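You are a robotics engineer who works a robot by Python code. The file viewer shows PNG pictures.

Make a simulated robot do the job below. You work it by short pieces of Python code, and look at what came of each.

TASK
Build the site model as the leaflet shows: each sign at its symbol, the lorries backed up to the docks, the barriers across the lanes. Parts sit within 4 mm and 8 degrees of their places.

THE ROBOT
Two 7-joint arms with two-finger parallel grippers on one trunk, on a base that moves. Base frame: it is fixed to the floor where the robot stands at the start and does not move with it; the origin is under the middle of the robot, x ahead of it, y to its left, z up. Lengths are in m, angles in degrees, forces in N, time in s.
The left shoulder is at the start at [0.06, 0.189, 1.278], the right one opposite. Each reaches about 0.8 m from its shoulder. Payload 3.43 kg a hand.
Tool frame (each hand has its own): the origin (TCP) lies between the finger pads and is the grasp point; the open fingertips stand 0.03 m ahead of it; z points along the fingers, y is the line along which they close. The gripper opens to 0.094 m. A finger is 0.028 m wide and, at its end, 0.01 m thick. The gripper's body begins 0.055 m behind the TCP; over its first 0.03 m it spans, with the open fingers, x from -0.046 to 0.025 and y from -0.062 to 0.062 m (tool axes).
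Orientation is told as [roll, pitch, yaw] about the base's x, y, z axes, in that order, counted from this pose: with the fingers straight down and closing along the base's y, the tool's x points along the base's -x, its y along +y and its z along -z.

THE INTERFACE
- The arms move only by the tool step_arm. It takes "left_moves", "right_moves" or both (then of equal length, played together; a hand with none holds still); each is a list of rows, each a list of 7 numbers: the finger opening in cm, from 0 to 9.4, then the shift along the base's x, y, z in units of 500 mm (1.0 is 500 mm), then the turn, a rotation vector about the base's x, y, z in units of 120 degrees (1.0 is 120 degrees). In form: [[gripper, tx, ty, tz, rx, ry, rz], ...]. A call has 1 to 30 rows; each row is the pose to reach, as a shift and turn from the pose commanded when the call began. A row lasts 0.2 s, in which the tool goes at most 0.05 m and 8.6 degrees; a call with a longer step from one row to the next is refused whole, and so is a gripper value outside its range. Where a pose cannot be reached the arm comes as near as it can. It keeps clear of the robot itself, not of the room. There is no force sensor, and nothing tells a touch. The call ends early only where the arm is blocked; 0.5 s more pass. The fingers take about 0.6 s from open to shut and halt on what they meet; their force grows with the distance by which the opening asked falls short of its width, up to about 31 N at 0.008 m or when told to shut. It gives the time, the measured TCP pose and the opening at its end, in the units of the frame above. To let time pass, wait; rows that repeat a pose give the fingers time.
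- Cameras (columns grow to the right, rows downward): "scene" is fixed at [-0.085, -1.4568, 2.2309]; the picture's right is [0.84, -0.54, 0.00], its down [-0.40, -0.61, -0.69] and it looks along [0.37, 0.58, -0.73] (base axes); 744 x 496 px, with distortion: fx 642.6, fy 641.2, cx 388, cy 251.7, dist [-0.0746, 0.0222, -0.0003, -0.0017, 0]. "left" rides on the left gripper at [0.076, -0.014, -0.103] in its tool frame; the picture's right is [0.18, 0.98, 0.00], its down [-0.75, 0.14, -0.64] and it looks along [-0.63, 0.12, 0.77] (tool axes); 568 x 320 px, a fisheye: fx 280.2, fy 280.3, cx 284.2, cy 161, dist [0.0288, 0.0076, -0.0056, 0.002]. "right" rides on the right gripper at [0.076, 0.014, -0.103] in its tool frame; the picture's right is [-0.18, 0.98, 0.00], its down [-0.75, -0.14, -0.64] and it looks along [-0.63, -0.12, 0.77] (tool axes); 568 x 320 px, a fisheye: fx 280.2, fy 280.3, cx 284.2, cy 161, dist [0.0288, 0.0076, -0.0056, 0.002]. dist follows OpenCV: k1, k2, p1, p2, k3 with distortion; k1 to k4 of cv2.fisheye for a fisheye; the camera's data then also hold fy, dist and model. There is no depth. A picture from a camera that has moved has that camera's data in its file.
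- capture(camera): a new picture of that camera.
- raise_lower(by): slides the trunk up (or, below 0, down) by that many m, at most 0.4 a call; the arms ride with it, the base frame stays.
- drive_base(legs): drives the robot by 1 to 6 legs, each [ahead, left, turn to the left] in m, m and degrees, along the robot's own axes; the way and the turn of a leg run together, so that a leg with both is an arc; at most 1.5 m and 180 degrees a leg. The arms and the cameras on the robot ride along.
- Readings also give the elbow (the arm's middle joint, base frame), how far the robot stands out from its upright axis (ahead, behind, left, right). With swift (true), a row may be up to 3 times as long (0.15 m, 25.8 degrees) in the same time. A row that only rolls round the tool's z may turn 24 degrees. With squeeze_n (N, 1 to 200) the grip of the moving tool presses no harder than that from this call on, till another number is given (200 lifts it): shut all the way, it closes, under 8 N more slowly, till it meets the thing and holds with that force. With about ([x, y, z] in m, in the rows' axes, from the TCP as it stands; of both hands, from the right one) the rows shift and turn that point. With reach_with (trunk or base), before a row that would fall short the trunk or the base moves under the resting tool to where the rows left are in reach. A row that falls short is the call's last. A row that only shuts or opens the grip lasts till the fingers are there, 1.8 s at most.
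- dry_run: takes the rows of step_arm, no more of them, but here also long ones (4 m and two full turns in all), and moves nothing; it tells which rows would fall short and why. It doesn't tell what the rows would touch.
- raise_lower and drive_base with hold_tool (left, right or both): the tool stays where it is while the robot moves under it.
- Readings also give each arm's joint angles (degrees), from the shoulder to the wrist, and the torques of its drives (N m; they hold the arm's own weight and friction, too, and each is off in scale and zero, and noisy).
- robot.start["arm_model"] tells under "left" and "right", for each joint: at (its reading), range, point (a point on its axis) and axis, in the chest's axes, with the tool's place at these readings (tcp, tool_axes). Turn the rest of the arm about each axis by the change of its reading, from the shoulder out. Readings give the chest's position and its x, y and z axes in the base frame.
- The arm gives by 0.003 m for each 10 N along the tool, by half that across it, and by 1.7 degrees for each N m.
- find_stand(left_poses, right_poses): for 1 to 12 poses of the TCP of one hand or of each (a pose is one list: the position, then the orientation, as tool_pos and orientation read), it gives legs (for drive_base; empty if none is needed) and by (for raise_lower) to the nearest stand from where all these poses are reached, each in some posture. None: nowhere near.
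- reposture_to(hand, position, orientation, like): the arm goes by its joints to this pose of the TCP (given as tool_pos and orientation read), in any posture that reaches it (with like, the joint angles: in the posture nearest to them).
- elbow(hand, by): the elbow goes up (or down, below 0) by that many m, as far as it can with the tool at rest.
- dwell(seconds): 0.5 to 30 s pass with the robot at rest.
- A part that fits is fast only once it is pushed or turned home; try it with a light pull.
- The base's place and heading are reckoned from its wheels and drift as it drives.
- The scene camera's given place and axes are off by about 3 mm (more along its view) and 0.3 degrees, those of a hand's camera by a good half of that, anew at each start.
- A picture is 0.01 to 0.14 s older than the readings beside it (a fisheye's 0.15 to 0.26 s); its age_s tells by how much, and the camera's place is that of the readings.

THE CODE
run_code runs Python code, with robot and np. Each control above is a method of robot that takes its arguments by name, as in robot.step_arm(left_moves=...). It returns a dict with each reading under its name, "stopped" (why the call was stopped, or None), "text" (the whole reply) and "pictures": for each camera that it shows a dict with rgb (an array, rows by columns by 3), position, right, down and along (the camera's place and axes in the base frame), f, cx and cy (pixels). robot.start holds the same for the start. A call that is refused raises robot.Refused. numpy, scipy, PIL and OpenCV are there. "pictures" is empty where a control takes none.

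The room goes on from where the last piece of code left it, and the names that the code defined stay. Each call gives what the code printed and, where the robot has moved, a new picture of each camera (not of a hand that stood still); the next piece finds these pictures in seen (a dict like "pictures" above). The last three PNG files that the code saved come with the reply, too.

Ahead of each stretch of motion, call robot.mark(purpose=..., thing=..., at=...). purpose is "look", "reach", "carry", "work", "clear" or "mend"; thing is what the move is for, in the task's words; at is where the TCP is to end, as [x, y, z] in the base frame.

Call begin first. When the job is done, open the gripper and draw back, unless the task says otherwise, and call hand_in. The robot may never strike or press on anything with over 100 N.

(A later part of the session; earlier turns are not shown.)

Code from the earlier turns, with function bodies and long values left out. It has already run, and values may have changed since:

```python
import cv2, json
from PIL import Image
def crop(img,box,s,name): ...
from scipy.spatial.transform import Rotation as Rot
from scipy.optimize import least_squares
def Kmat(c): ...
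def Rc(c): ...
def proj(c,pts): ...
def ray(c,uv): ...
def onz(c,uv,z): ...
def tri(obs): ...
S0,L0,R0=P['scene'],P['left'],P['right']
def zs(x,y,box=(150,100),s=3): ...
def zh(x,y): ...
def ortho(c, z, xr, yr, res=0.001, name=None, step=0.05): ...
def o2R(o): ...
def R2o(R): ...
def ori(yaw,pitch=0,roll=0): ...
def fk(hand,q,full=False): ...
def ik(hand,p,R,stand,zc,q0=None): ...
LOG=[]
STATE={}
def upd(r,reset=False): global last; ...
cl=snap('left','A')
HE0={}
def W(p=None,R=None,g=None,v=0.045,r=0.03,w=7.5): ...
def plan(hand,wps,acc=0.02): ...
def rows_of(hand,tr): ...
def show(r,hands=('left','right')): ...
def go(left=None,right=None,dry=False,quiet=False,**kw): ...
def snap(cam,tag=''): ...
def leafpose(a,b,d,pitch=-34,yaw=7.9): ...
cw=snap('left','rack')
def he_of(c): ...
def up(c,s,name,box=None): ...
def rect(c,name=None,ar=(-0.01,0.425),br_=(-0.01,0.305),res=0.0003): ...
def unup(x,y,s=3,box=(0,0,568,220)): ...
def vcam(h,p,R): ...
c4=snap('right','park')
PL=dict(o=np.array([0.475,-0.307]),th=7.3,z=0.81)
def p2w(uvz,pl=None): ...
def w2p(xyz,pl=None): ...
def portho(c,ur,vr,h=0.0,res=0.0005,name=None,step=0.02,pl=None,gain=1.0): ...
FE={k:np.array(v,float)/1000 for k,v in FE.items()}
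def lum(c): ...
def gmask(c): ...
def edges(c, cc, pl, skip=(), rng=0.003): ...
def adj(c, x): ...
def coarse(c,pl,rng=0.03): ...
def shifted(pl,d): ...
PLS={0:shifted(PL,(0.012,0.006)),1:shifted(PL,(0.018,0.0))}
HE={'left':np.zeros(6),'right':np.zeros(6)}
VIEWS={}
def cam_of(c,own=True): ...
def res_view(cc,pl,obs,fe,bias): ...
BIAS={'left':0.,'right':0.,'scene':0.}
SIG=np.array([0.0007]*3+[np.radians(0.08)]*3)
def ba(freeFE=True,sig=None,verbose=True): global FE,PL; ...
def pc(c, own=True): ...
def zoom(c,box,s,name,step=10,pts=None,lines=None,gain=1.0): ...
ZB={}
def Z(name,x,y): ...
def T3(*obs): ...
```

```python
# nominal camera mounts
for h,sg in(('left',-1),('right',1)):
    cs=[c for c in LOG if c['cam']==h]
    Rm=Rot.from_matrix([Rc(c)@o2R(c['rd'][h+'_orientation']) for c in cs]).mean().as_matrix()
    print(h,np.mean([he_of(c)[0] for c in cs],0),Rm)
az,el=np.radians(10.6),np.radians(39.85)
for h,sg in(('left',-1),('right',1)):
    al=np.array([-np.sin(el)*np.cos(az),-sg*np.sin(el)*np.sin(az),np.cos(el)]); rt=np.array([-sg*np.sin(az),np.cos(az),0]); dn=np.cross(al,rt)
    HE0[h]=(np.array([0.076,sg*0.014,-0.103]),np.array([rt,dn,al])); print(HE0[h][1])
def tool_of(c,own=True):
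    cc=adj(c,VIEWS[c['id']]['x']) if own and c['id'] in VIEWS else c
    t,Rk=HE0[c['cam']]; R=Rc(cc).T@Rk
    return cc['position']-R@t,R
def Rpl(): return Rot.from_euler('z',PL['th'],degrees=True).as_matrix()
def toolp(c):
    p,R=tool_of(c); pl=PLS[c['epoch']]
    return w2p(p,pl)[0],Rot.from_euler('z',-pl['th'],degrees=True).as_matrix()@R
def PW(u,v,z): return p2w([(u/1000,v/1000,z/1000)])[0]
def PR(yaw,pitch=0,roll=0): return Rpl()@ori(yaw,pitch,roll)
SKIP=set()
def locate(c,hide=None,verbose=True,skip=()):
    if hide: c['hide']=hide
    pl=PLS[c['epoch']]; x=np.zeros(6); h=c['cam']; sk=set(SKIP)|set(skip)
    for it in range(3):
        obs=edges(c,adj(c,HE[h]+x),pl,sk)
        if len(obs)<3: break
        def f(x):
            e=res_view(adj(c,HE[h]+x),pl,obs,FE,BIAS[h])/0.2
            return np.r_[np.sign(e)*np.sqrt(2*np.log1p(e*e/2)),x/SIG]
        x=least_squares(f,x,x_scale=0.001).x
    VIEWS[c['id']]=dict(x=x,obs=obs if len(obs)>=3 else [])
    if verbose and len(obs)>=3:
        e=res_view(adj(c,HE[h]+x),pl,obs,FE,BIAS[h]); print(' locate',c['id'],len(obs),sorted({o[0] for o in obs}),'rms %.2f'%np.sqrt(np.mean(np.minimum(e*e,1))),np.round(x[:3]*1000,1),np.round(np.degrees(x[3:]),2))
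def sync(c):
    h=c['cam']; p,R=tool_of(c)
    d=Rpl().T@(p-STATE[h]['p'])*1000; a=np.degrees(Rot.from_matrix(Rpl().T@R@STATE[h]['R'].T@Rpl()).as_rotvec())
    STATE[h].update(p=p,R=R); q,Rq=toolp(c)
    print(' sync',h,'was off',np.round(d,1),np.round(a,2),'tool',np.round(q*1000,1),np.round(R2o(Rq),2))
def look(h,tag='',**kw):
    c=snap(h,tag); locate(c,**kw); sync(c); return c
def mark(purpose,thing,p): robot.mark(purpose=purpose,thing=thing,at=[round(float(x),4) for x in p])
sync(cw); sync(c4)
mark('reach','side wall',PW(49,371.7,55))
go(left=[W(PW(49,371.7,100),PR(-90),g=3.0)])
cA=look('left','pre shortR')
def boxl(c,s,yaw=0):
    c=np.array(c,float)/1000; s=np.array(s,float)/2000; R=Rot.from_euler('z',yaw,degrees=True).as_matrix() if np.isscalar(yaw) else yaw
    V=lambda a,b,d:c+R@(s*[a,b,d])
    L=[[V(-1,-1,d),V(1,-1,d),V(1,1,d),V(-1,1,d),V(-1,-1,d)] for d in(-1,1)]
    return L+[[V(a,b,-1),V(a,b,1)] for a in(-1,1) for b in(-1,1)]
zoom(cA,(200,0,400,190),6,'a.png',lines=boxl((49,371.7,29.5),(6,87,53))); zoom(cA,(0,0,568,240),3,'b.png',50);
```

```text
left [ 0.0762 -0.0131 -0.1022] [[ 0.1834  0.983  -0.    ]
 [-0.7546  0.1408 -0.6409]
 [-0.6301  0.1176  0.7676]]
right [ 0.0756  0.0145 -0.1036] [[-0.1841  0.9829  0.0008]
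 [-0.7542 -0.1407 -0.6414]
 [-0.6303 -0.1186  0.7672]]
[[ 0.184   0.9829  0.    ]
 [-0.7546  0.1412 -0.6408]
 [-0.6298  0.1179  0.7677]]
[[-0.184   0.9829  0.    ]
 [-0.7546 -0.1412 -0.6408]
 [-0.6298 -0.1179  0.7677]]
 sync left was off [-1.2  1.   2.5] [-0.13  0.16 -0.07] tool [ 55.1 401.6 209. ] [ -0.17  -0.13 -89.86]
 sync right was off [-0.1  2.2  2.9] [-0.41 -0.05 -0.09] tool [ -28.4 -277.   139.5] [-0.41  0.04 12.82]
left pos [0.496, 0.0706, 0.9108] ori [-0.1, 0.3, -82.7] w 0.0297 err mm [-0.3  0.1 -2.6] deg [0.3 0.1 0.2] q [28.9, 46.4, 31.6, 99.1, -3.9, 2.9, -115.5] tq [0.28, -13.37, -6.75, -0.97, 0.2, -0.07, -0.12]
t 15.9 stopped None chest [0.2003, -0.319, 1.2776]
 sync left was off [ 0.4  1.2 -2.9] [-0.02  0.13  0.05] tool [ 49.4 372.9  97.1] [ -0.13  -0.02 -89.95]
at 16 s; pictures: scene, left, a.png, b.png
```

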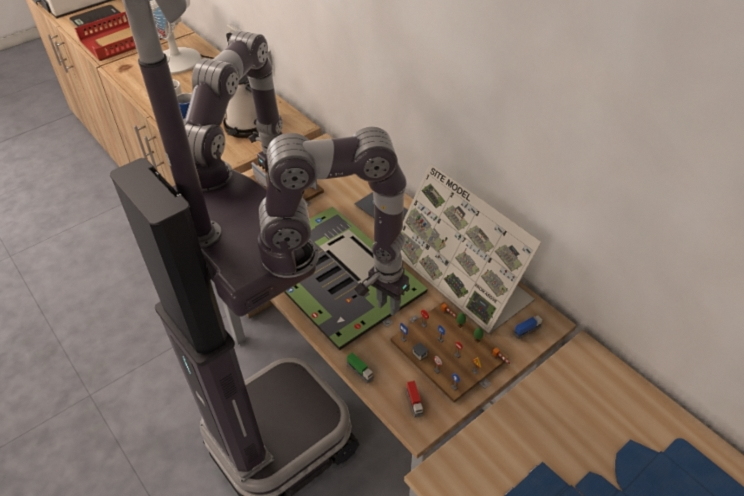

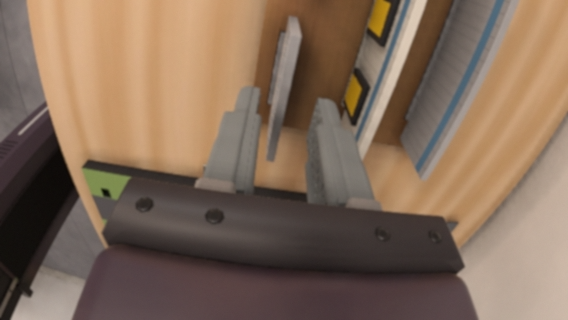

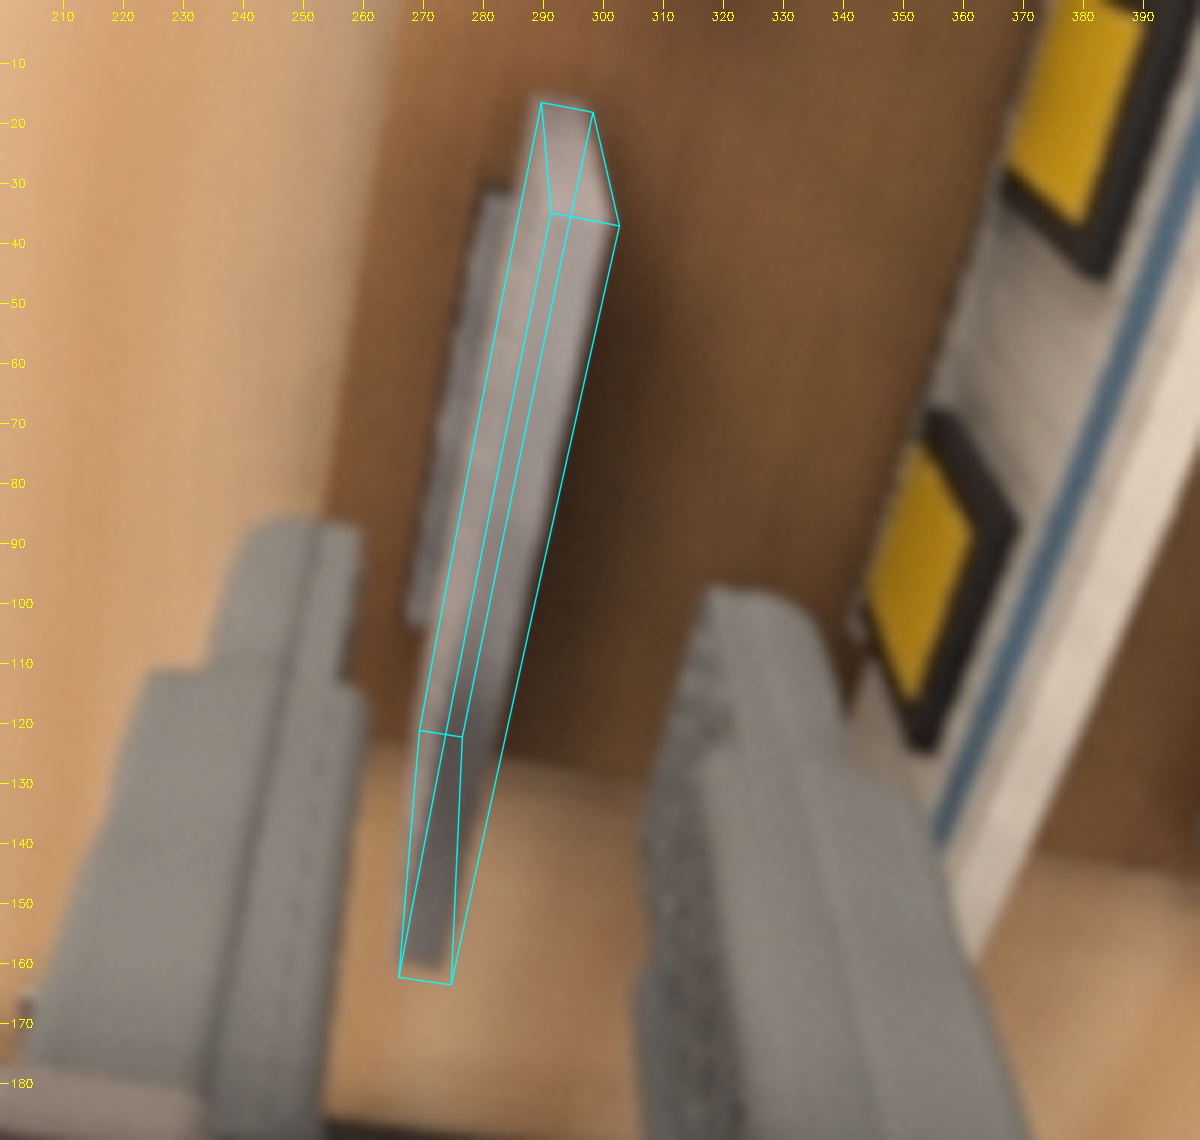

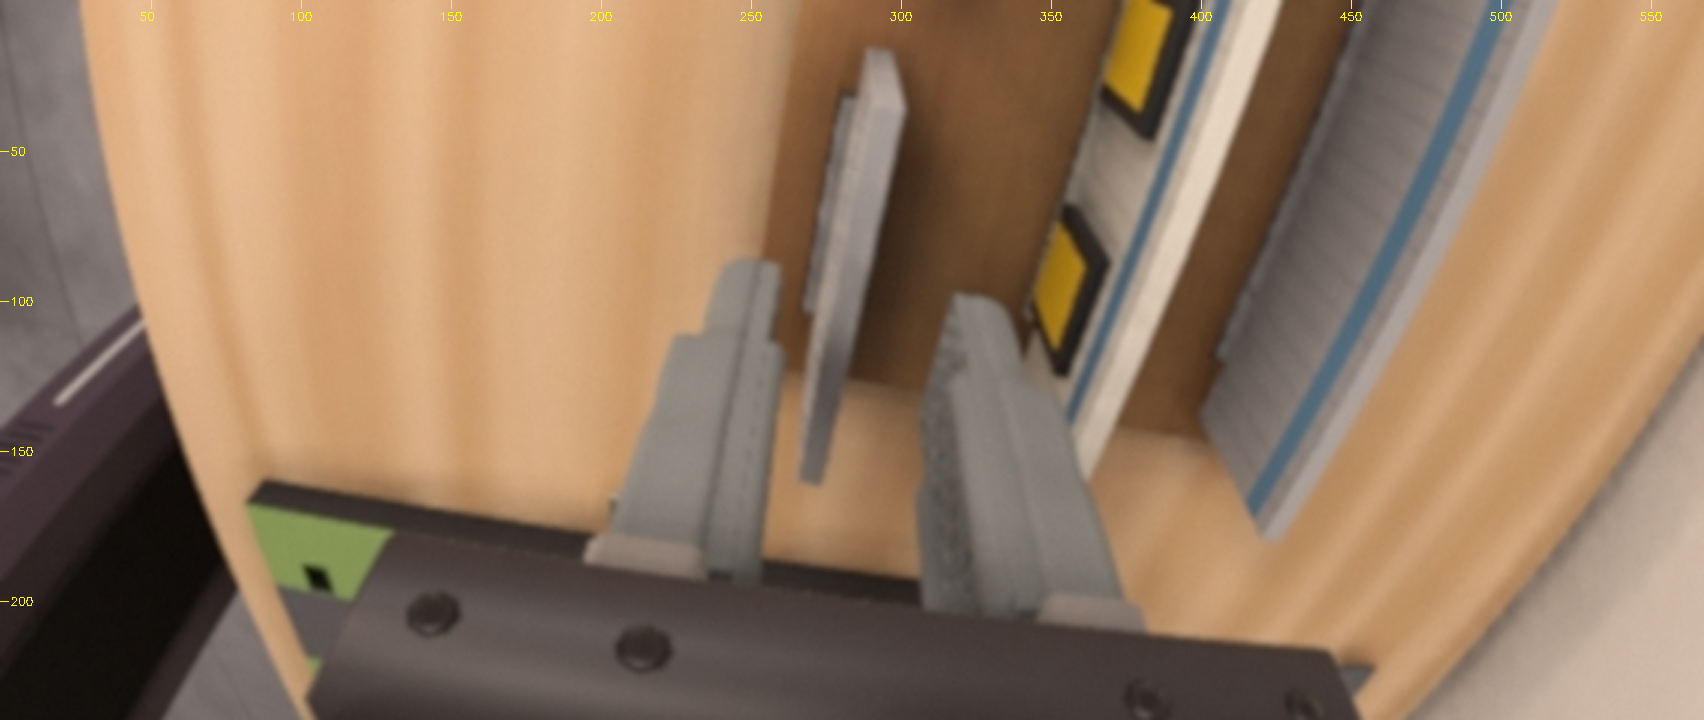

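```python
oA=Z('a.png',423,968)
def ZZ(c,box,s,x,y): return (pc(c),(box[0]+(x+0.5)/s-0.5,box[1]+(y+0.5)/s-0.5))
T3(oA,ZZ(S0,(240,140),12,552,628),ZZ(L0,(270,95),8,140,368),ZZ(cl,(425,50),9,606,360),ZZ(cw,(240,0),8,208,913))
for z in (0.054,0.055,0.056): print(z,onz(*Z('a.png',423,968),z)*1000,onz(*Z('a.png',578,217),z)*1000)
print(onz(*Z('a.png',563,101),0.003)*1000, onz(*Z('a.png',484,190),0.002)*1000,onz(*Z('a.png',406,622),0.002)*1000)
```

```text
[ 49.5 328.7  56.2] [(1.0, 1.9), (0.0, 0.4), (1.0, 0.3), (0.3, -0.5), (0.2, 0.1)]
0.054 [[ 48.7133 328.3514  54.    ]] [[ 48.5611 414.7646  54.    ]]
0.055 [[ 48.6268 329.1808  55.    ]] [[ 48.4755 415.0076  55.    ]]
0.056 [[ 48.5403 330.0103  56.    ]] [[ 48.39   415.2505  56.    ]]
[[ 48.4353 415.804    3.    ]] [[ 41.5464 403.3234   2.    ]] [[ 41.692  344.0402   2.    ]]
at 16 s; pictures: none, as the robot has not moved
```

```python
go(left=[W(PW(48.6,372.3,54),PR(-90),g=2.4,v=0.025)])
go(left=[W(g=0.0)])
cG=look('left','grip shortR')
zoom(cG,(200,0,400,190),6,'a.png',lines=boxl((48.6,372.3,29),(6,86,52.6)));
```

```text
left pos [0.4958, 0.0704, 0.8663] ori [0.2, 0.1, -82.7] w 0.0241 err mm [-0.  -0.6 -1.1] deg [ 0.1 -0.2  0.2] q [29.0, 54.0, 33.4, 92.6, -6.1, -0.2, -113.4] tq [-0.06, -13.39, -6.38, -0.8, 0.15, 0.0, -0.06]
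t 17.5 stopped None chest [0.2003, -0.3189, 1.2776]
left pos [0.4959, 0.0705, 0.8668] ori [0.1, 0.0, -82.8] w 0.0095 err mm [ 0.1 -0.5 -0.6] deg [ 0.  -0.1  0.1] q [29.0, 53.9, 33.4, 92.4, -6.1, 0.2, -113.3] tq [-0.14, -13.55, -6.52, -0.98, 0.12, 0.07, -0.07]
t 19.0 stopped None chest [0.2003, -0.3189, 1.2776]
 sync left was off [ 0.4  0.8 -0.9] [-0.   -0.07  0.12] tool [ 49.  373.1  53.1] [  0.07  -0.   -89.88]
at 19 s; pictures: scene, left, a.png
```

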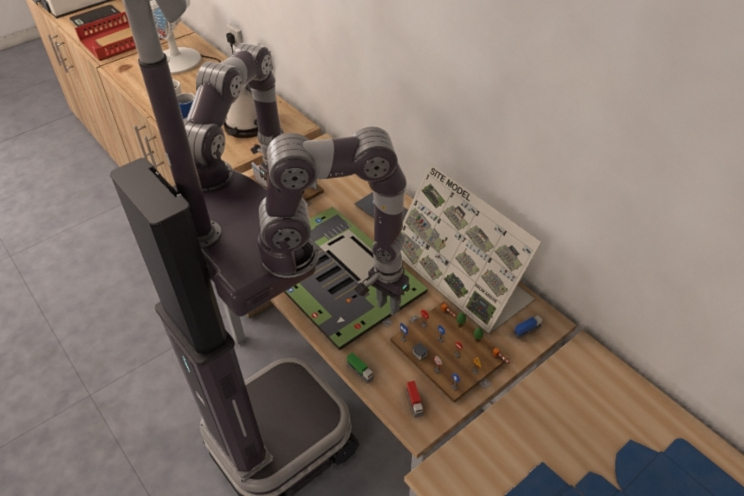

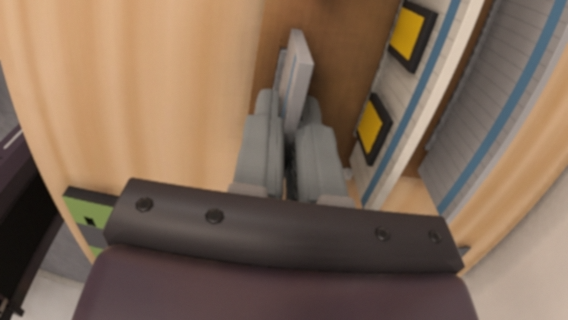

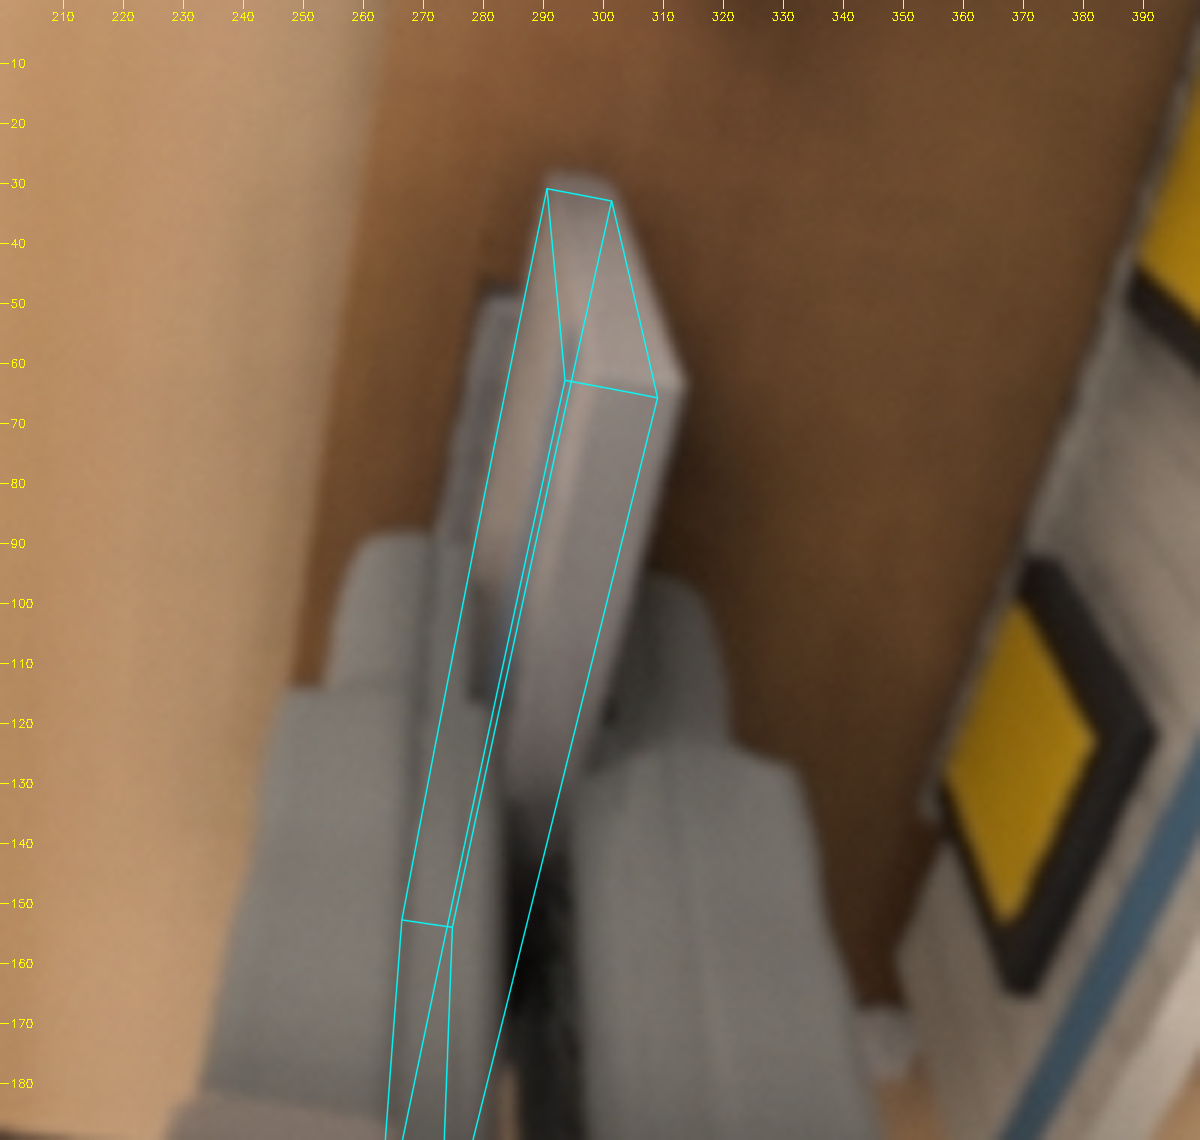

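```python
mark('carry','side wall',PW(74,-96,51))
wp=[W(PW(49,373,95),PR(-90),v=0.02,r=0.015),W(PW(55,290,105),PR(-85)),W(PW(74,-96,100),PR(0),r=0.02),W(PW(74,-96,74),PR(0),v=0.02)]
go(left=wp,dry=True)
go(left=wp)
cH=look('left','hover shortR'); cH2=look('right','hover shortR')
zoom(cH,(200,0,400,190),6,'a.png',lines=boxl((74,-96,0),(60.4,13.4,0))); zoom(cH2,(380,70,520,220),8,'b.png',lines=boxl((74,-96,0),(60.4,13.4,0)));
```

```text
18 rows: every row is in reach
left pos [0.5797, -0.3939, 0.8869] ori [0.1, 0.1, 7.2] w 0.0095 err mm [ 0.9 -3.4 -0.5] deg [0.1 0.1 0.1] q [-45.6, 69.0, 7.1, 83.8, -0.3, 20.2, 45.5] tq [0.32, -16.72, -8.55, -1.94, 0.09, -0.02, -0.16]
t 23.1 stopped None chest [0.2019, -0.3214, 1.2738]
 locate 12 58 ['P', 'bay1', 'bay2', 'bay3', 'dock', 'slotB', 'slotF', 'slotL', 'tree1', 'tree2'] rms 0.41 [-0.8  1.3 -0.4] [0.05 0.07 0.06]
 sync left was off [ 0.9 -3.1  0.5] [0.36 0.04 0.16] tool [ 74.9 -99.1  74.5] [0.36 0.04 0.16]
 locate 13 74 ['P', 'bay1', 'bay2', 'bay3', 'slotB', 'slotF', 'slotL', 'slotR', 'stop', 'tri'] rms 0.15 [-0.6  0.8  1. ] [-0.07 -0.09 -0.  ]
 sync right was off [-0.1 -1.2 -0.8] [ 0.05  0.01 -0.  ] tool [ -28.4 -278.2  138.7] [-0.36  0.04 12.82]
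at 23 s; pictures: scene, left, a.png, b.png
```

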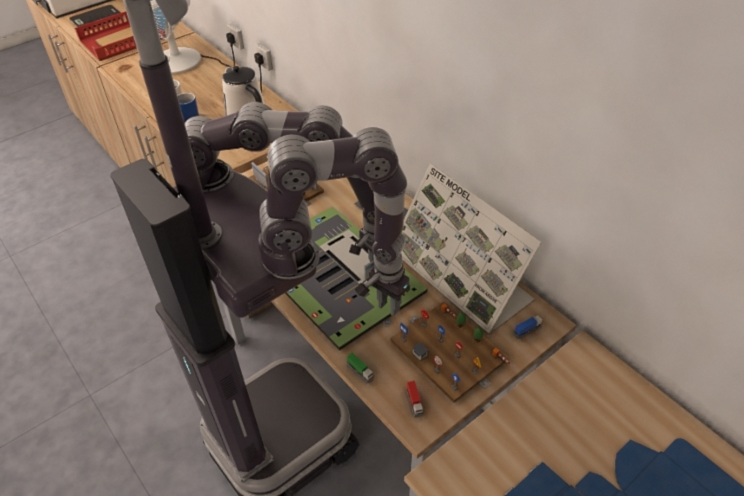

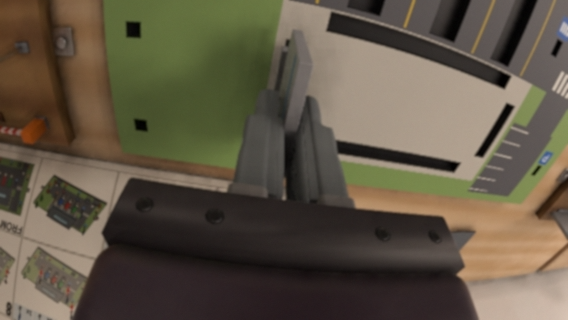

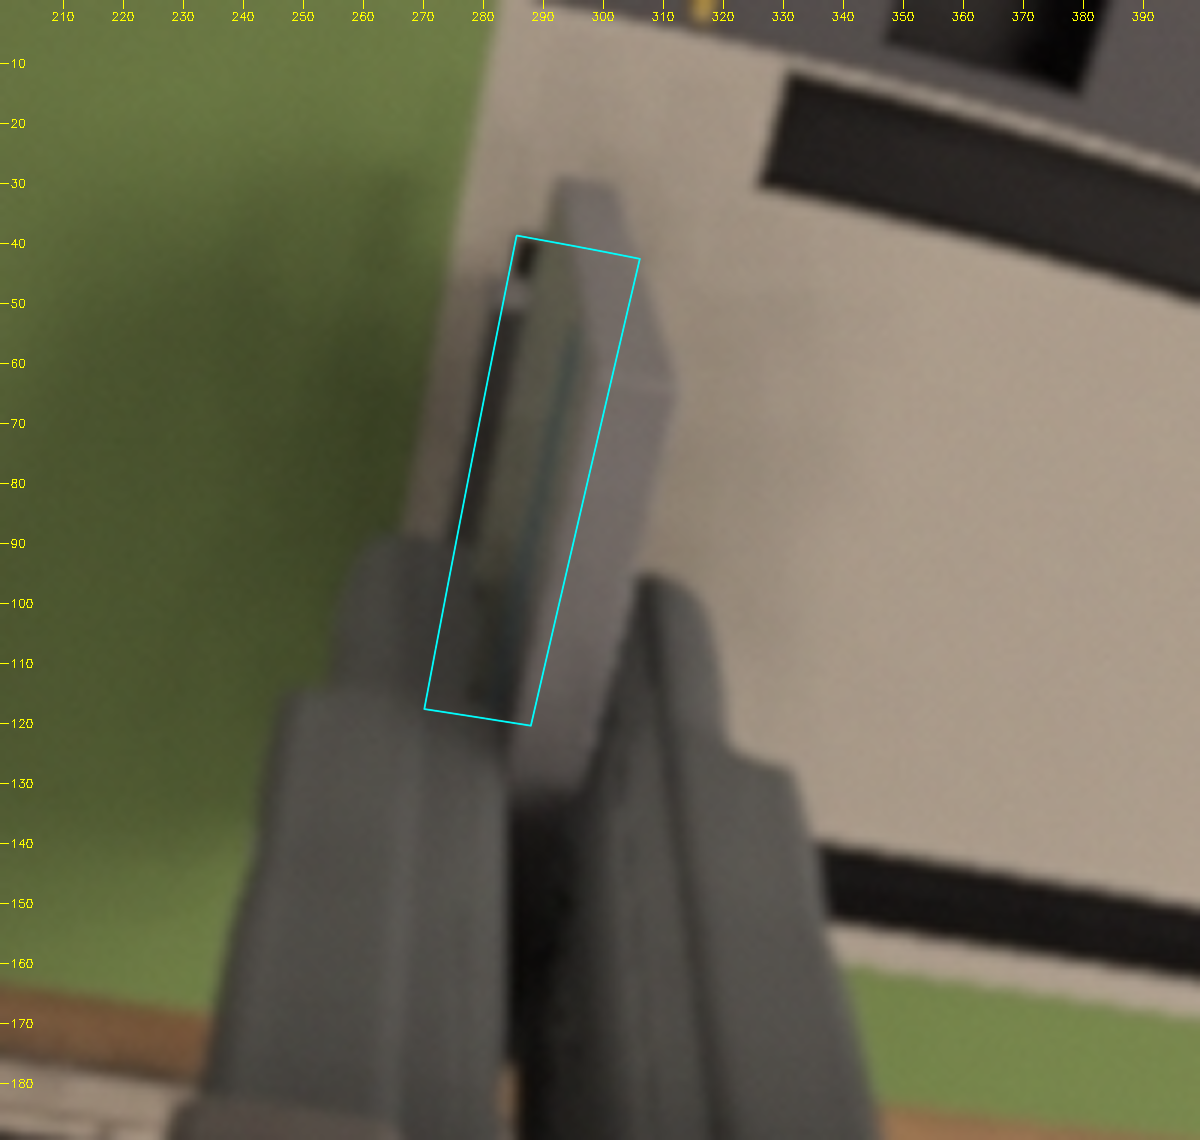

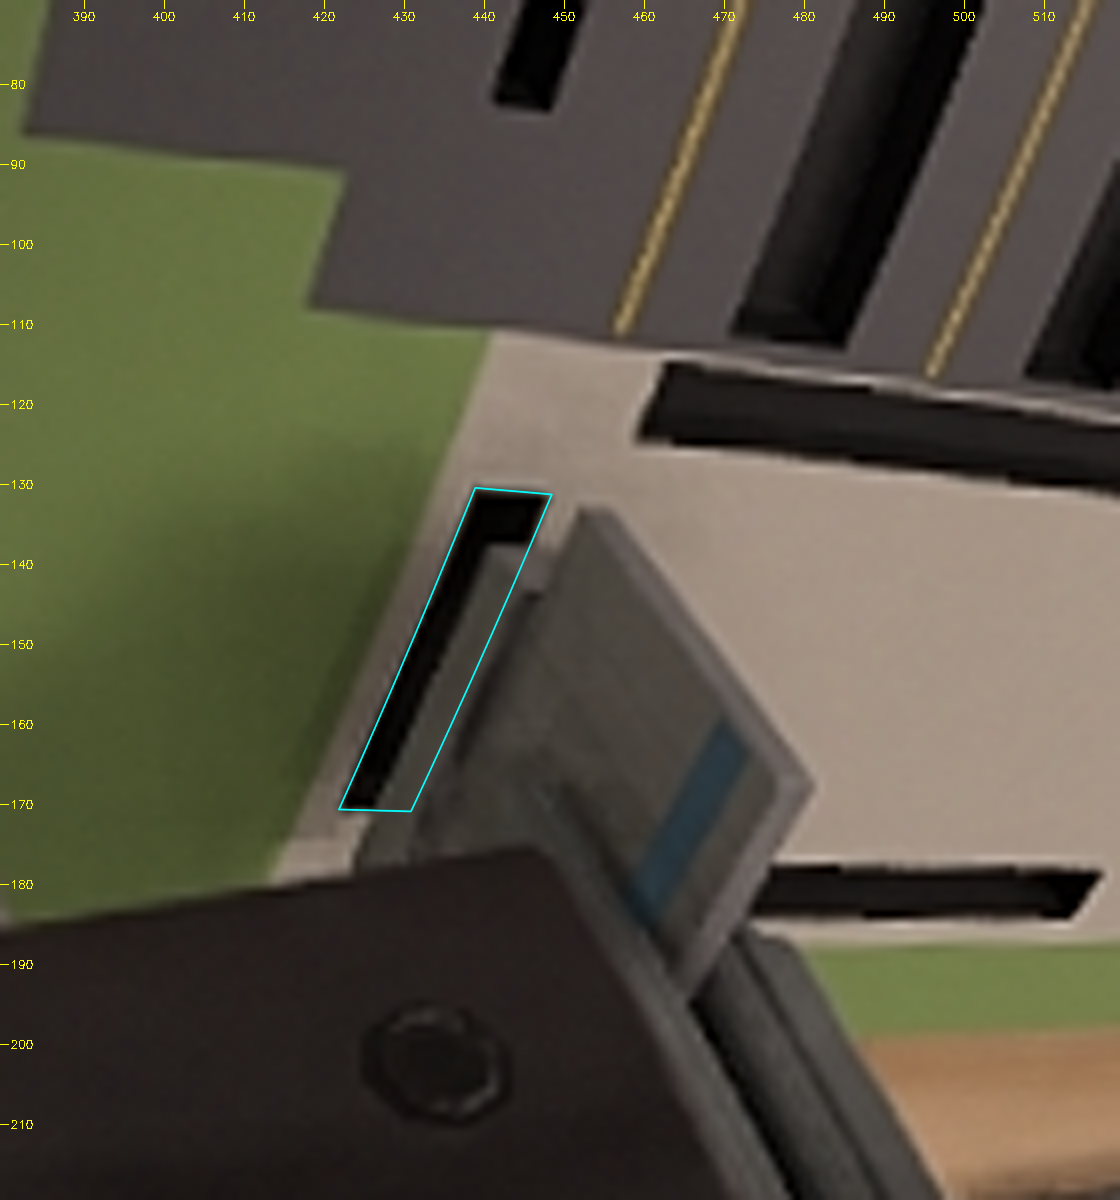

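```python
cH['hide']=[[(275,25),(318,25),(318,135),(265,135)]]; cH2['hide']=[[(440,135),(455,128),(486,165),(490,200),(420,200)]]
for it in range(2):
    for i in VIEWS: VIEWS[i]['obs']=edges(LOG[i],cam_of(LOG[i]),PLS[LOG[i]['epoch']])
    ba(True,verbose=it==1)
for k,v in FE.items(): print(k,np.round(v*1000,1))
print(toolp(cH))
print('tab bottom near outer'); T3(Z('a.png',487,278),Z('b.png',490,545))
print('tab top near outer'); T3(Z('a.png',497,308),Z('b.png',523,592))
print('wall bottom near outer/inner'); T3(Z('a.png',555,177),Z('b.png',578,508)); T3(Z('a.png',615,185),Z('b.png',612,510))
print('wall top near outer/inner'); T3(Z('a.png',598,375),Z('b.png',778,790)); T3(Z('a.png',678,385),Z('b.png',816,785))
zoom(cH,(265,15,325,100),14,'c.png',gain=1.5); zoom(cH2,(415,120,490,200),14,'d.png',gain=1.5);
```

```text
0 scene start 115 rms px 0.17 own [ 0.7 -1.8  0.9] [0.26 0.17 0.12]
1 right start 31 rms px 0.08 own [-0.   0.   0.2] [-0.04  0.   -0.  ]
2 left start 87 rms px 0.21 own [ 0.  -0.1 -0.1] [-0.   -0.04 -0.01]
3 left A 45 rms px 0.07 own [ 0.2 -0.1 -0.1] [ 0.01  0.01 -0.02]
4 right A 78 rms px 0.09 own [ 0.5 -0.1 -0.7] [-0.01  0.06  0.02]
6 left rack 12 rms px 0.06 own [-0.  -0.2  0.1] [0.01 0.   0.01]
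9 right park 80 rms px 0.08 own [-0.3 -0.5 -0. ] [ 0.08  0.01 -0.01]
12 left hover shortR 58 rms px 0.16 own [-0.2  0.4 -0.1] [0.01 0.04 0.03]
13 right hover shortR 68 rms px 0.08 own [-0.4  0.5  0.7] [-0.06 -0.06 -0.01]
{0: {'o': array([ 0.4865, -0.3006]), 'th': np.float64(6.874958633199325), 'z': np.float64(0.8130364675985231)}, 1: {'o': array([ 0.4931, -0.3045]), 'th': np.float64(7.0984651386663735), 'z': np.float64(0.8130364675985231)}} {'left': np.float64(-0.5291962584477705), 'right': np.float64(-0.15486170468056826), 'scene': np.float64(-0.27647459738785946)}
left [ 0.1  0.1 -2.1] [0.18 0.05 0.05]
right [-0.7 -0.6  1.3] [-0.08  0.06 -0.01]
slotB [120.8   1.   13.5 160.6]
slotF [ 27.2   1.   13.1 160.5]
slotL [73.9 98.  60.5 13.4]
slotR [ 73.9 -96.1  60.5  13.6]
bay1 [-26.2  61.   82.9  23. ]
bay2 [-26.1   1.   83.1  23. ]
bay3 [-26.  -59.1  83.1  23. ]
P [104.  206.4  15.8   9.8]
dock [-21.7 119.2  16.9   9.5]
tri [ -21.1 -117.2   15.8    9.6]
speed [-61.4 208.4   9.5  15.9]
stop [ -61.1 -206.2    9.6   15.7]
arrow [-129.3   20.9    9.5   15.8]
noentry [-129.3  -99.2    9.7   15.8]
barR [-136.3 -193.4   12.7   14.9]
barL [-136.3  195.9   12.7   15.4]
gate [-136.3  101.3   24.8   31.1]
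tree1 [ 126.9 -206.1   11.6   11.6]
tree2 [  48.9 -206.    11.8   11.6]
(array([ 0.0749, -0.0987,  0.0741]), array([[-1.    , -0.0027,  0.0001],
       [-0.0027,  1.    ,  0.0057],
       [-0.0001,  0.0057, -1.    ]]))
tab bottom near outer
[  45.6 -105.4   11.9] [(0.2, -0.3), (-0.1, 0.2)]
tab top near outer
[  45.8 -104.5   21.8] [(-0.1, 0.2), (0.1, -0.1)]
wall bottom near outer/inner
[  32.  -101.6   21.9] [(0.0, -0.0), (-0.0, 0.0)]
[ 31.7 -96.1  22. ] [(-0.0, 0.1), (0.0, -0.0)]
wall top near outer/inner
[  32.4 -100.8   76.8] [(-0.6, 0.7), (0.2, -0.3)]
[ 31.7 -95.6  76.9] [(-0.0, 0.0), (0.0, -0.0)]
at 23 s; pictures: c.png, d.png
```

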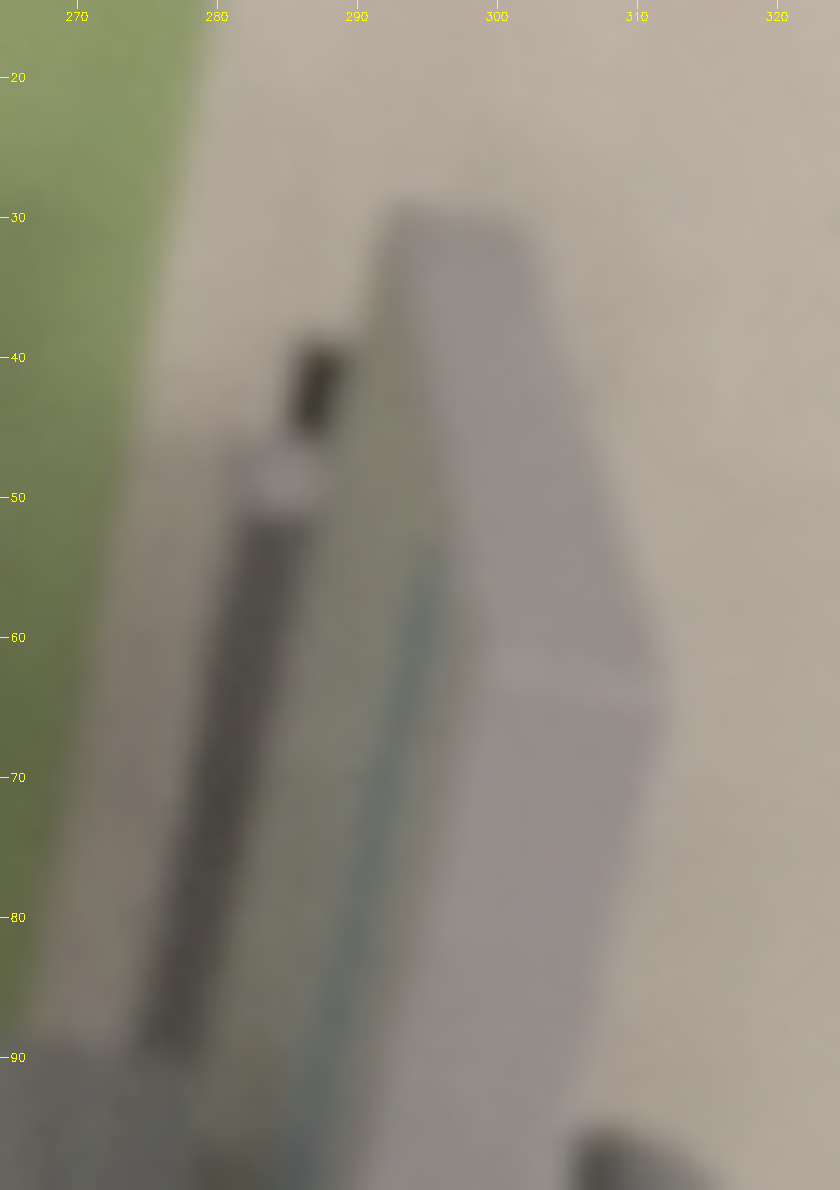

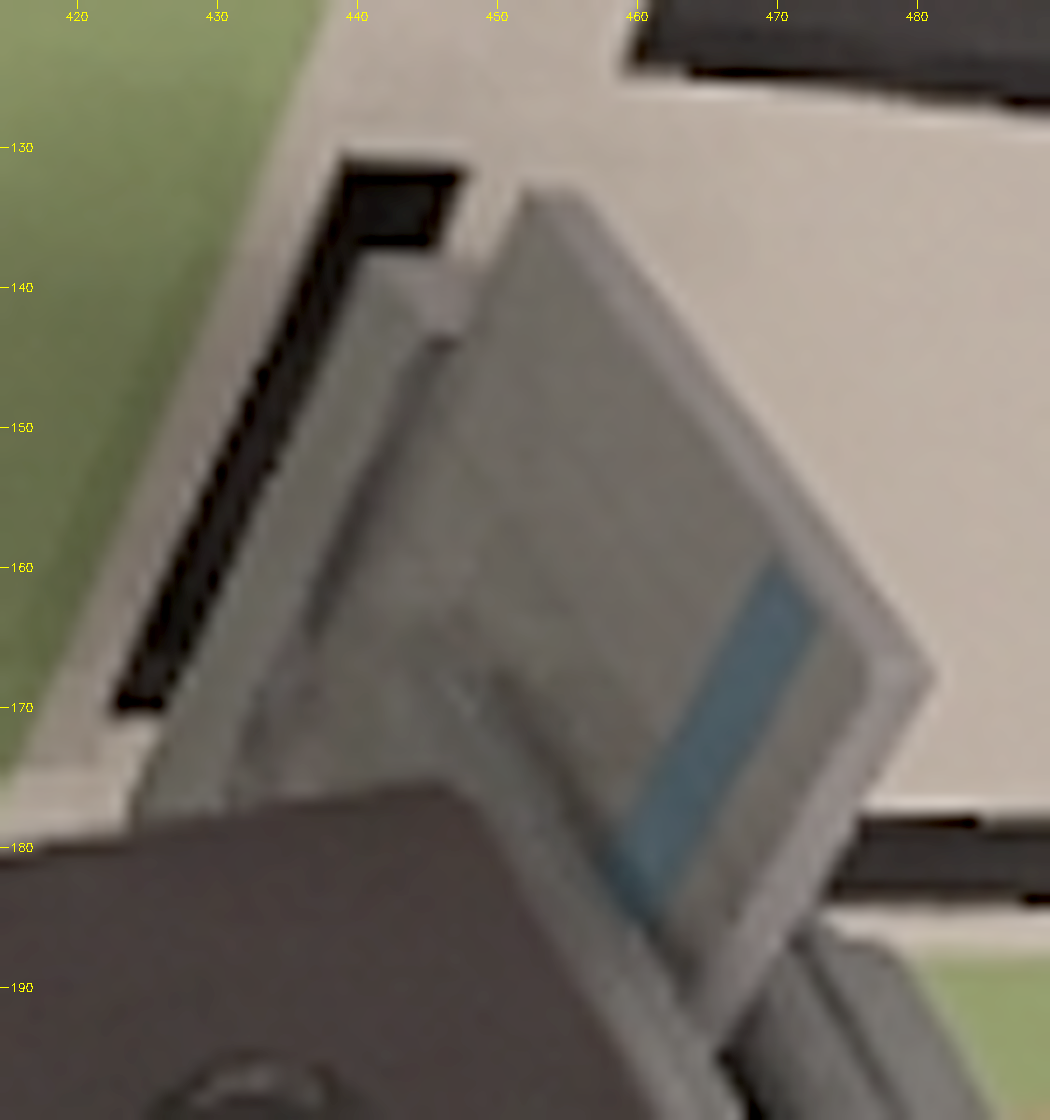

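```python
HELD={}
def hold(c,ref_mm,yaw=0):
    q,Rq=toolp(c); Rr=Rot.from_euler('z',yaw,degrees=True).as_matrix() if np.isscalar(yaw) else yaw
    HELD[c['cam']]=dict(t=Rq.T@(np.array(ref_mm)/1000-q),R=Rq.T@Rr); print(' held at',np.round(HELD[c['cam']]['t']*1000,1),np.round(np.degrees(Rot.from_matrix(HELD[c['cam']]['R']@ori(np.round(R2o(Rq)[2]/90)*90-(yaw if np.isscalar(yaw) else 0))).as_rotvec()),2))
def partpose(c):
    q,Rq=toolp(c); H=HELD[c['cam']]; p=(q+Rq@H['t'])*1000; R=Rq@H['R']
    print(' part at',np.round(p,2),np.round(Rot.from_matrix(R).as_euler('xyz',degrees=True),2)); return p,R
def forpart(h,ref_mm,yaw=0):
    H=HELD[h]; Rq=Rot.from_euler('z',yaw,degrees=True).as_matrix()@H['R'].T
    q=np.array(ref_mm)/1000-Rq@H['t']; return p2w([q])[0],Rpl()@Rq
sync(cH)
hold(cH,(75.0,-99.0,11.9),0.0)
p,R=forpart('left',(73.9,-96.1,2.5))
go(left=[W(p,R,v=0.01)])
HW=[[(272,25),(318,25),(318,135),(265,135)]]
c=look('left','near shortR',hide=HW,skip=['slotR']); c2_=look('right','near shortR',hide=[[(430,125),(455,118),(486,160),(490,200),(415,200)]],skip=['slotR'])
pp_,Rp_=partpose(c)
def wall_lines(p,R,Lw=86,Lt=59,ax=0):
    s=(lambda l,t,h:(l,t,h)) if ax==0 else (lambda l,t,h:(t,l,h))
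    return boxl(p+R@[0,0,5],s(Lt,12,10),R)+boxl(p+R@[0,0,37.5],s(Lw,5.5,55),R)
def sock(k): u,v,du,dv=FE[k]*1000; return [(boxl((u,v,0),(du,dv,0))[0],(255,0,0))]
zoom(c,(265,15,325,100),14,'a.png',gain=1.5,lines=wall_lines(pp_,Rp_)+sock('slotR')); zoom(c2_,(415,120,490,200),14,'b.png',gain=1.5,lines=wall_lines(pp_,Rp_)+sock('slotR'));
```

```text
sync left was off [-0.5  0.4 -0.7] [-0.03 -0.05  0.  ] tool [ 74.9 -98.7  74.1] [ 0.33 -0.01  0.15]
 held at [-0.1 -0.7 62.2] [0.33 0.   0.15]
left pos [0.5786, -0.3892, 0.8784] ori [0.1, 0.1, 7.2] w 0.0095 err mm [0.5 1.2 0.6] deg [-0.2  0.1 -0.1] q [-45.3, 70.0, 7.5, 83.3, -0.3, 19.2, 45.2] tq [-0.1, -16.63, -8.47, -2.63, 0.06, 0.05, -0.05]
t 24.5 stopped None chest [0.2019, -0.3214, 1.2738]
 locate 14 51 ['P', 'bay1', 'bay2', 'bay3', 'dock', 'slotB', 'slotF', 'slotL', 'tree1', 'tree2'] rms 0.10 [-2.3 -0.9  1. ] [-0.08 -0.11  0.04]
 sync left was off [ 1.3 -0.3 -0.8] [-0.17 -0.12 -0.11] tool [ 75.1 -96.   63.9] [ 0.16 -0.12  0.04]
 locate 15 64 ['P', 'bay1', 'bay2', 'bay3', 'slotB', 'slotF', 'slotL', 'stop', 'tri'] rms 0.08 [-0.7  0.3  0.5] [-0.04 -0.05  0.01]
 sync right was off [-0.7 -0.   0. ] [0.04 0.04 0.01] tool [ -28.6 -278.2  139.1] [-0.31  0.06 12.82]
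 part at [ 75.34 -96.56   1.7 ] [-0.17 -0.12 -0.11]
at 25 s; pictures: scene, left, a.png, b.png
```

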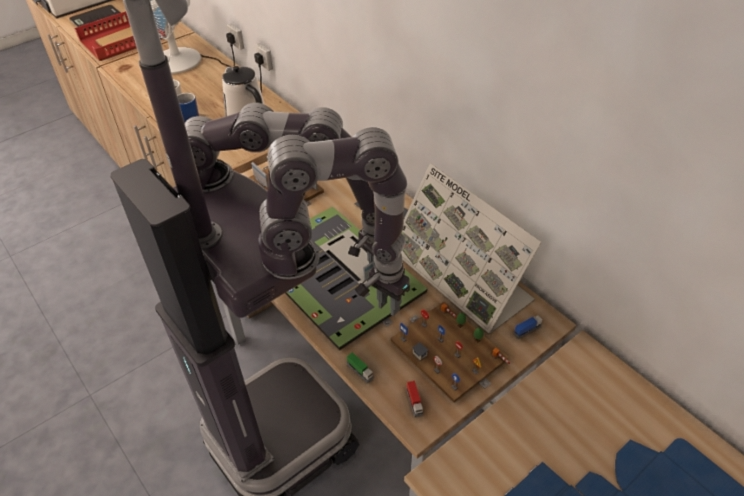

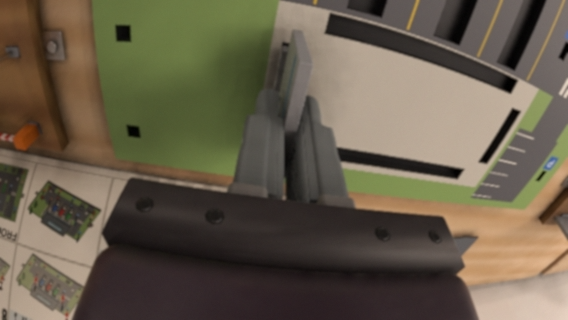

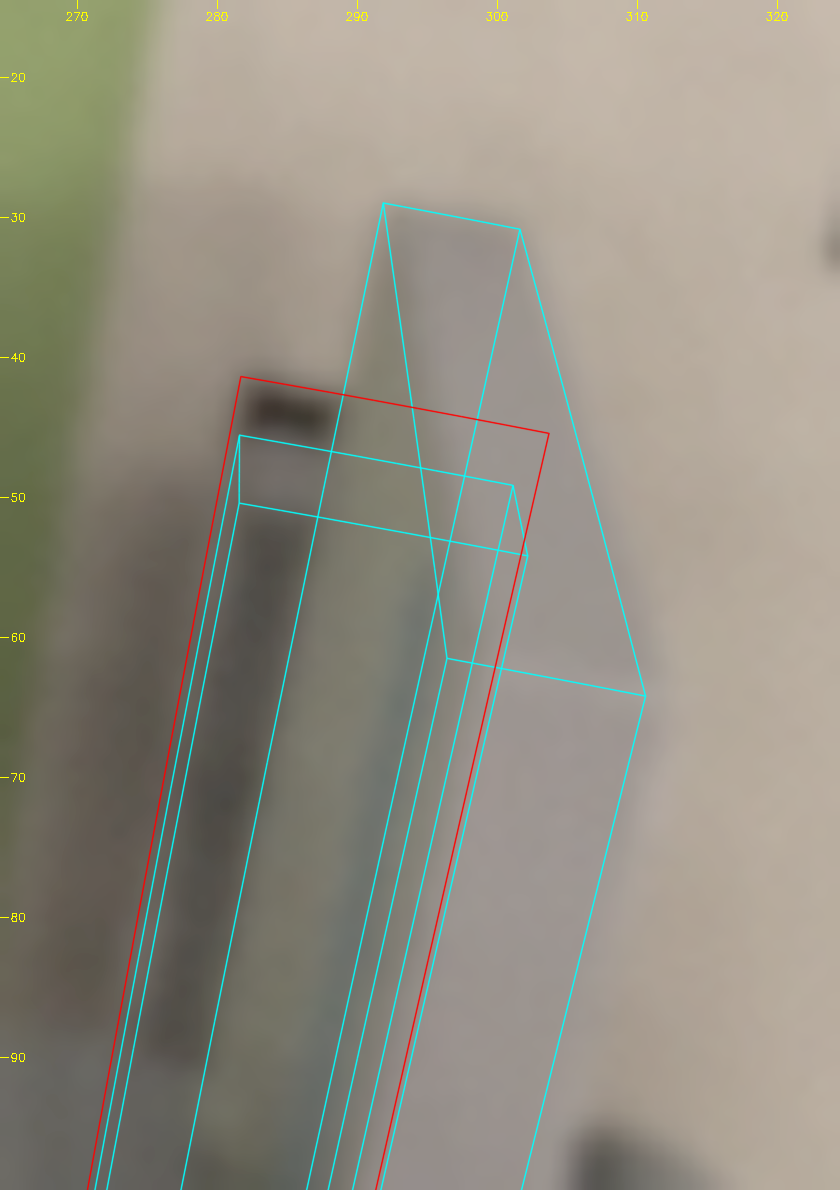

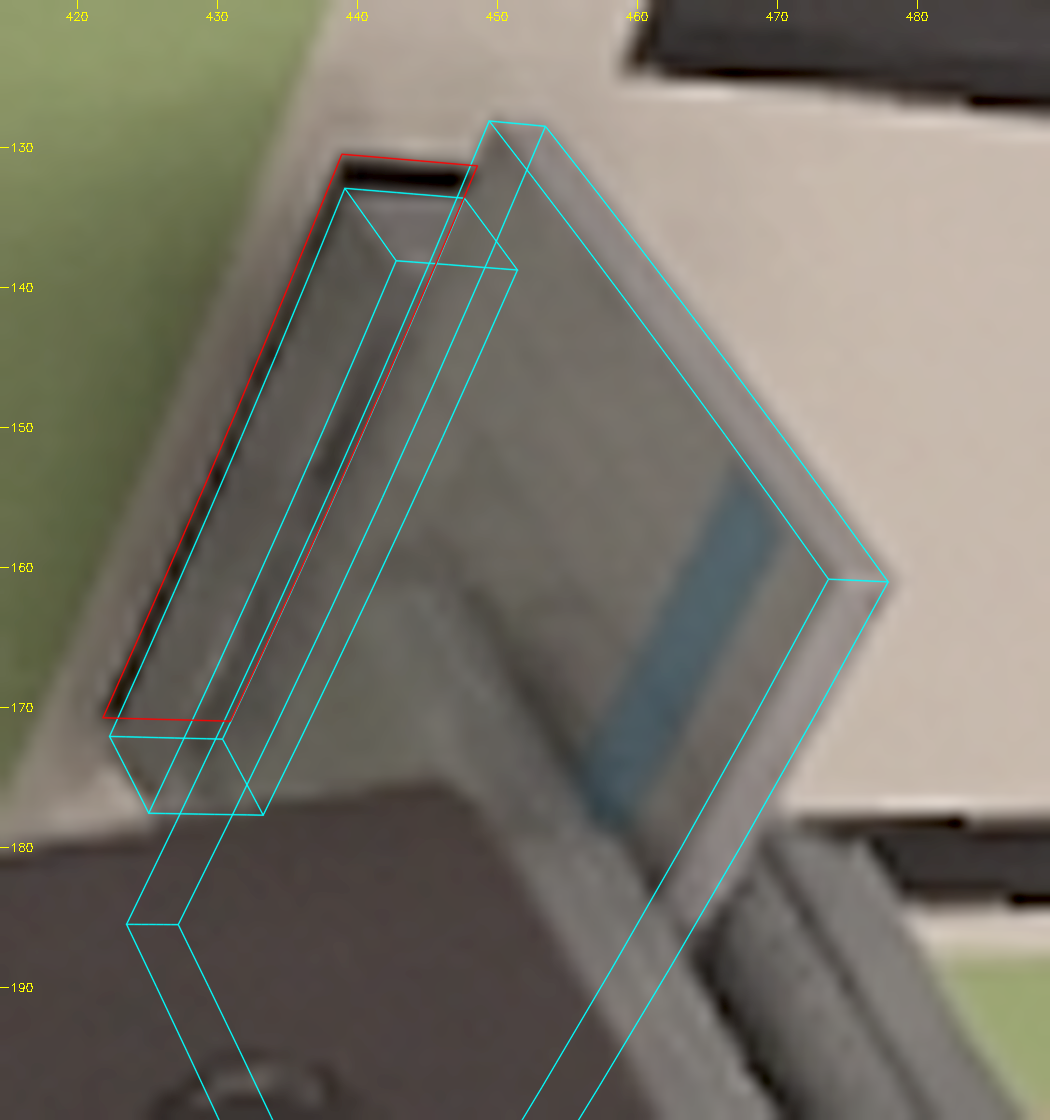

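```python
SIG=np.array([0.001]*3+[np.radians(0.1)]*3)
p,R=forpart('left',(73.9,-96.1,1.0))
go(left=[W(p,R,v=0.01)])
c=look('left','near shortR',hide=HW,skip=['slotR']); pp_,Rp_=partpose(c)
```

```text
left pos [0.5765, -0.3899, 0.8785] ori [0.1, 0.0, 7.2] w 0.0095 err mm [-1.6  0.5  2.2] deg [-0.2 -0.  -0.1] q [-45.5, 69.8, 7.7, 83.7, -0.4, 18.8, 45.4] tq [0.08, -16.1, -8.57, -2.56, 0.2, 0.09, -0.16]
t 25.0 stopped None chest [0.2018, -0.3214, 1.2738]
 locate 16 55 ['P', 'bay1', 'bay2', 'bay3', 'dock', 'slotB', 'slotF', 'slotL', 'tree1', 'tree2'] rms 0.09 [-1.8 -0.5  2.3] [-0.1  -0.17  0.01]
 sync left was off [0.3 0.4 0.8] [-0.16 -0.13 -0.12] tool [ 74.1 -95.4  64. ] [ 0.16 -0.14  0.04]
 part at [ 74.31 -95.88   1.78] [-0.16 -0.13 -0.12]
at 25 s; pictures: scene
```

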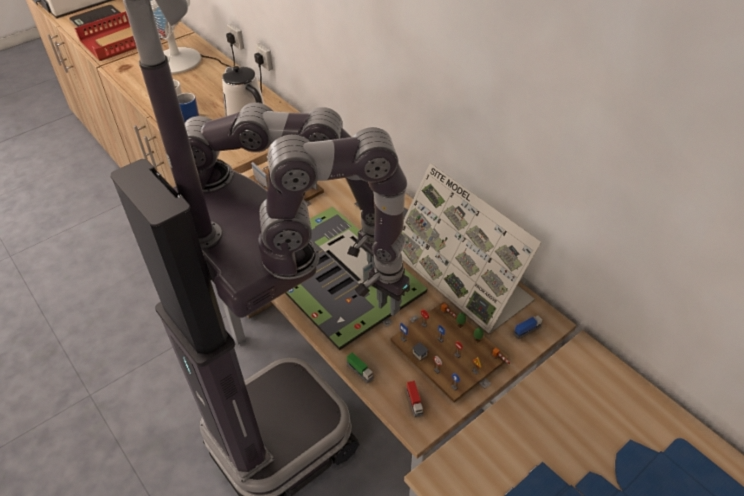

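```python
def nudge(h,d,v=0.006,yaw=0,**kw):
    s=STATE[h]; return go(**{h:[W(s['p']+Rpl()@(np.array(d,float)/1000),Rot.from_euler('z',yaw,degrees=True).as_matrix()@s['R'],v=v)]},**kw)
nudge('left',(-0.4,-0.2,-5.5))
c=look('left','in shortR',hide=HW,skip=['slotR']); pp_,Rp_=partpose(c)
c2_=look('right','in shortR',hide=[[(430,120),(455,112),(486,155),(490,200),(415,200)]],skip=['slotR'])
zoom(c2_,(415,110,490,190),14,'b.png',gain=1.5,lines=wall_lines(pp_,Rp_)+sock('slotR'));
```

```text
left pos [0.5768, -0.3909, 0.8761] ori [0.3, 0.5, 7.0] w 0.0095 err mm [-1.2 -0.6  4.6] deg [ 0.1  0.7 -0.1] q [-45.4, 70.5, 7.5, 82.7, 0.5, 19.7, 44.4] tq [-0.26, -12.23, -6.19, -1.35, 0.24, 0.04, -0.12]
t 25.7 stopped None chest [0.2014, -0.3211, 1.2739]
 locate 17 55 ['P', 'bay1', 'bay2', 'bay3', 'dock', 'slotB', 'slotF', 'slotL', 'tree1', 'tree2'] rms 0.11 [-0.9 -0.9 -0. ] [-0.22 -0.13 -0.14]
 sync left was off [-0.8 -0.6  3.4] [ 0.04  0.36 -0.1 ] tool [ 72.8 -96.2  61.9] [ 0.2   0.22 -0.06]
 part at [ 72.68 -96.64  -0.36] [-0.12  0.22 -0.21]
 locate 18 64 ['P', 'bay1', 'bay2', 'bay3', 'slotB', 'slotF', 'slotL', 'stop', 'tri'] rms 0.08 [-0.8  0.5  0.5] [-0.05 -0.03  0.01]
 sync right was off [-0.1  0.1  0.1] [ 0.   -0.02  0.01] tool [ -28.7 -278.   139.2] [-0.31  0.05 12.83]
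at 26 s; pictures: scene, b.png
```

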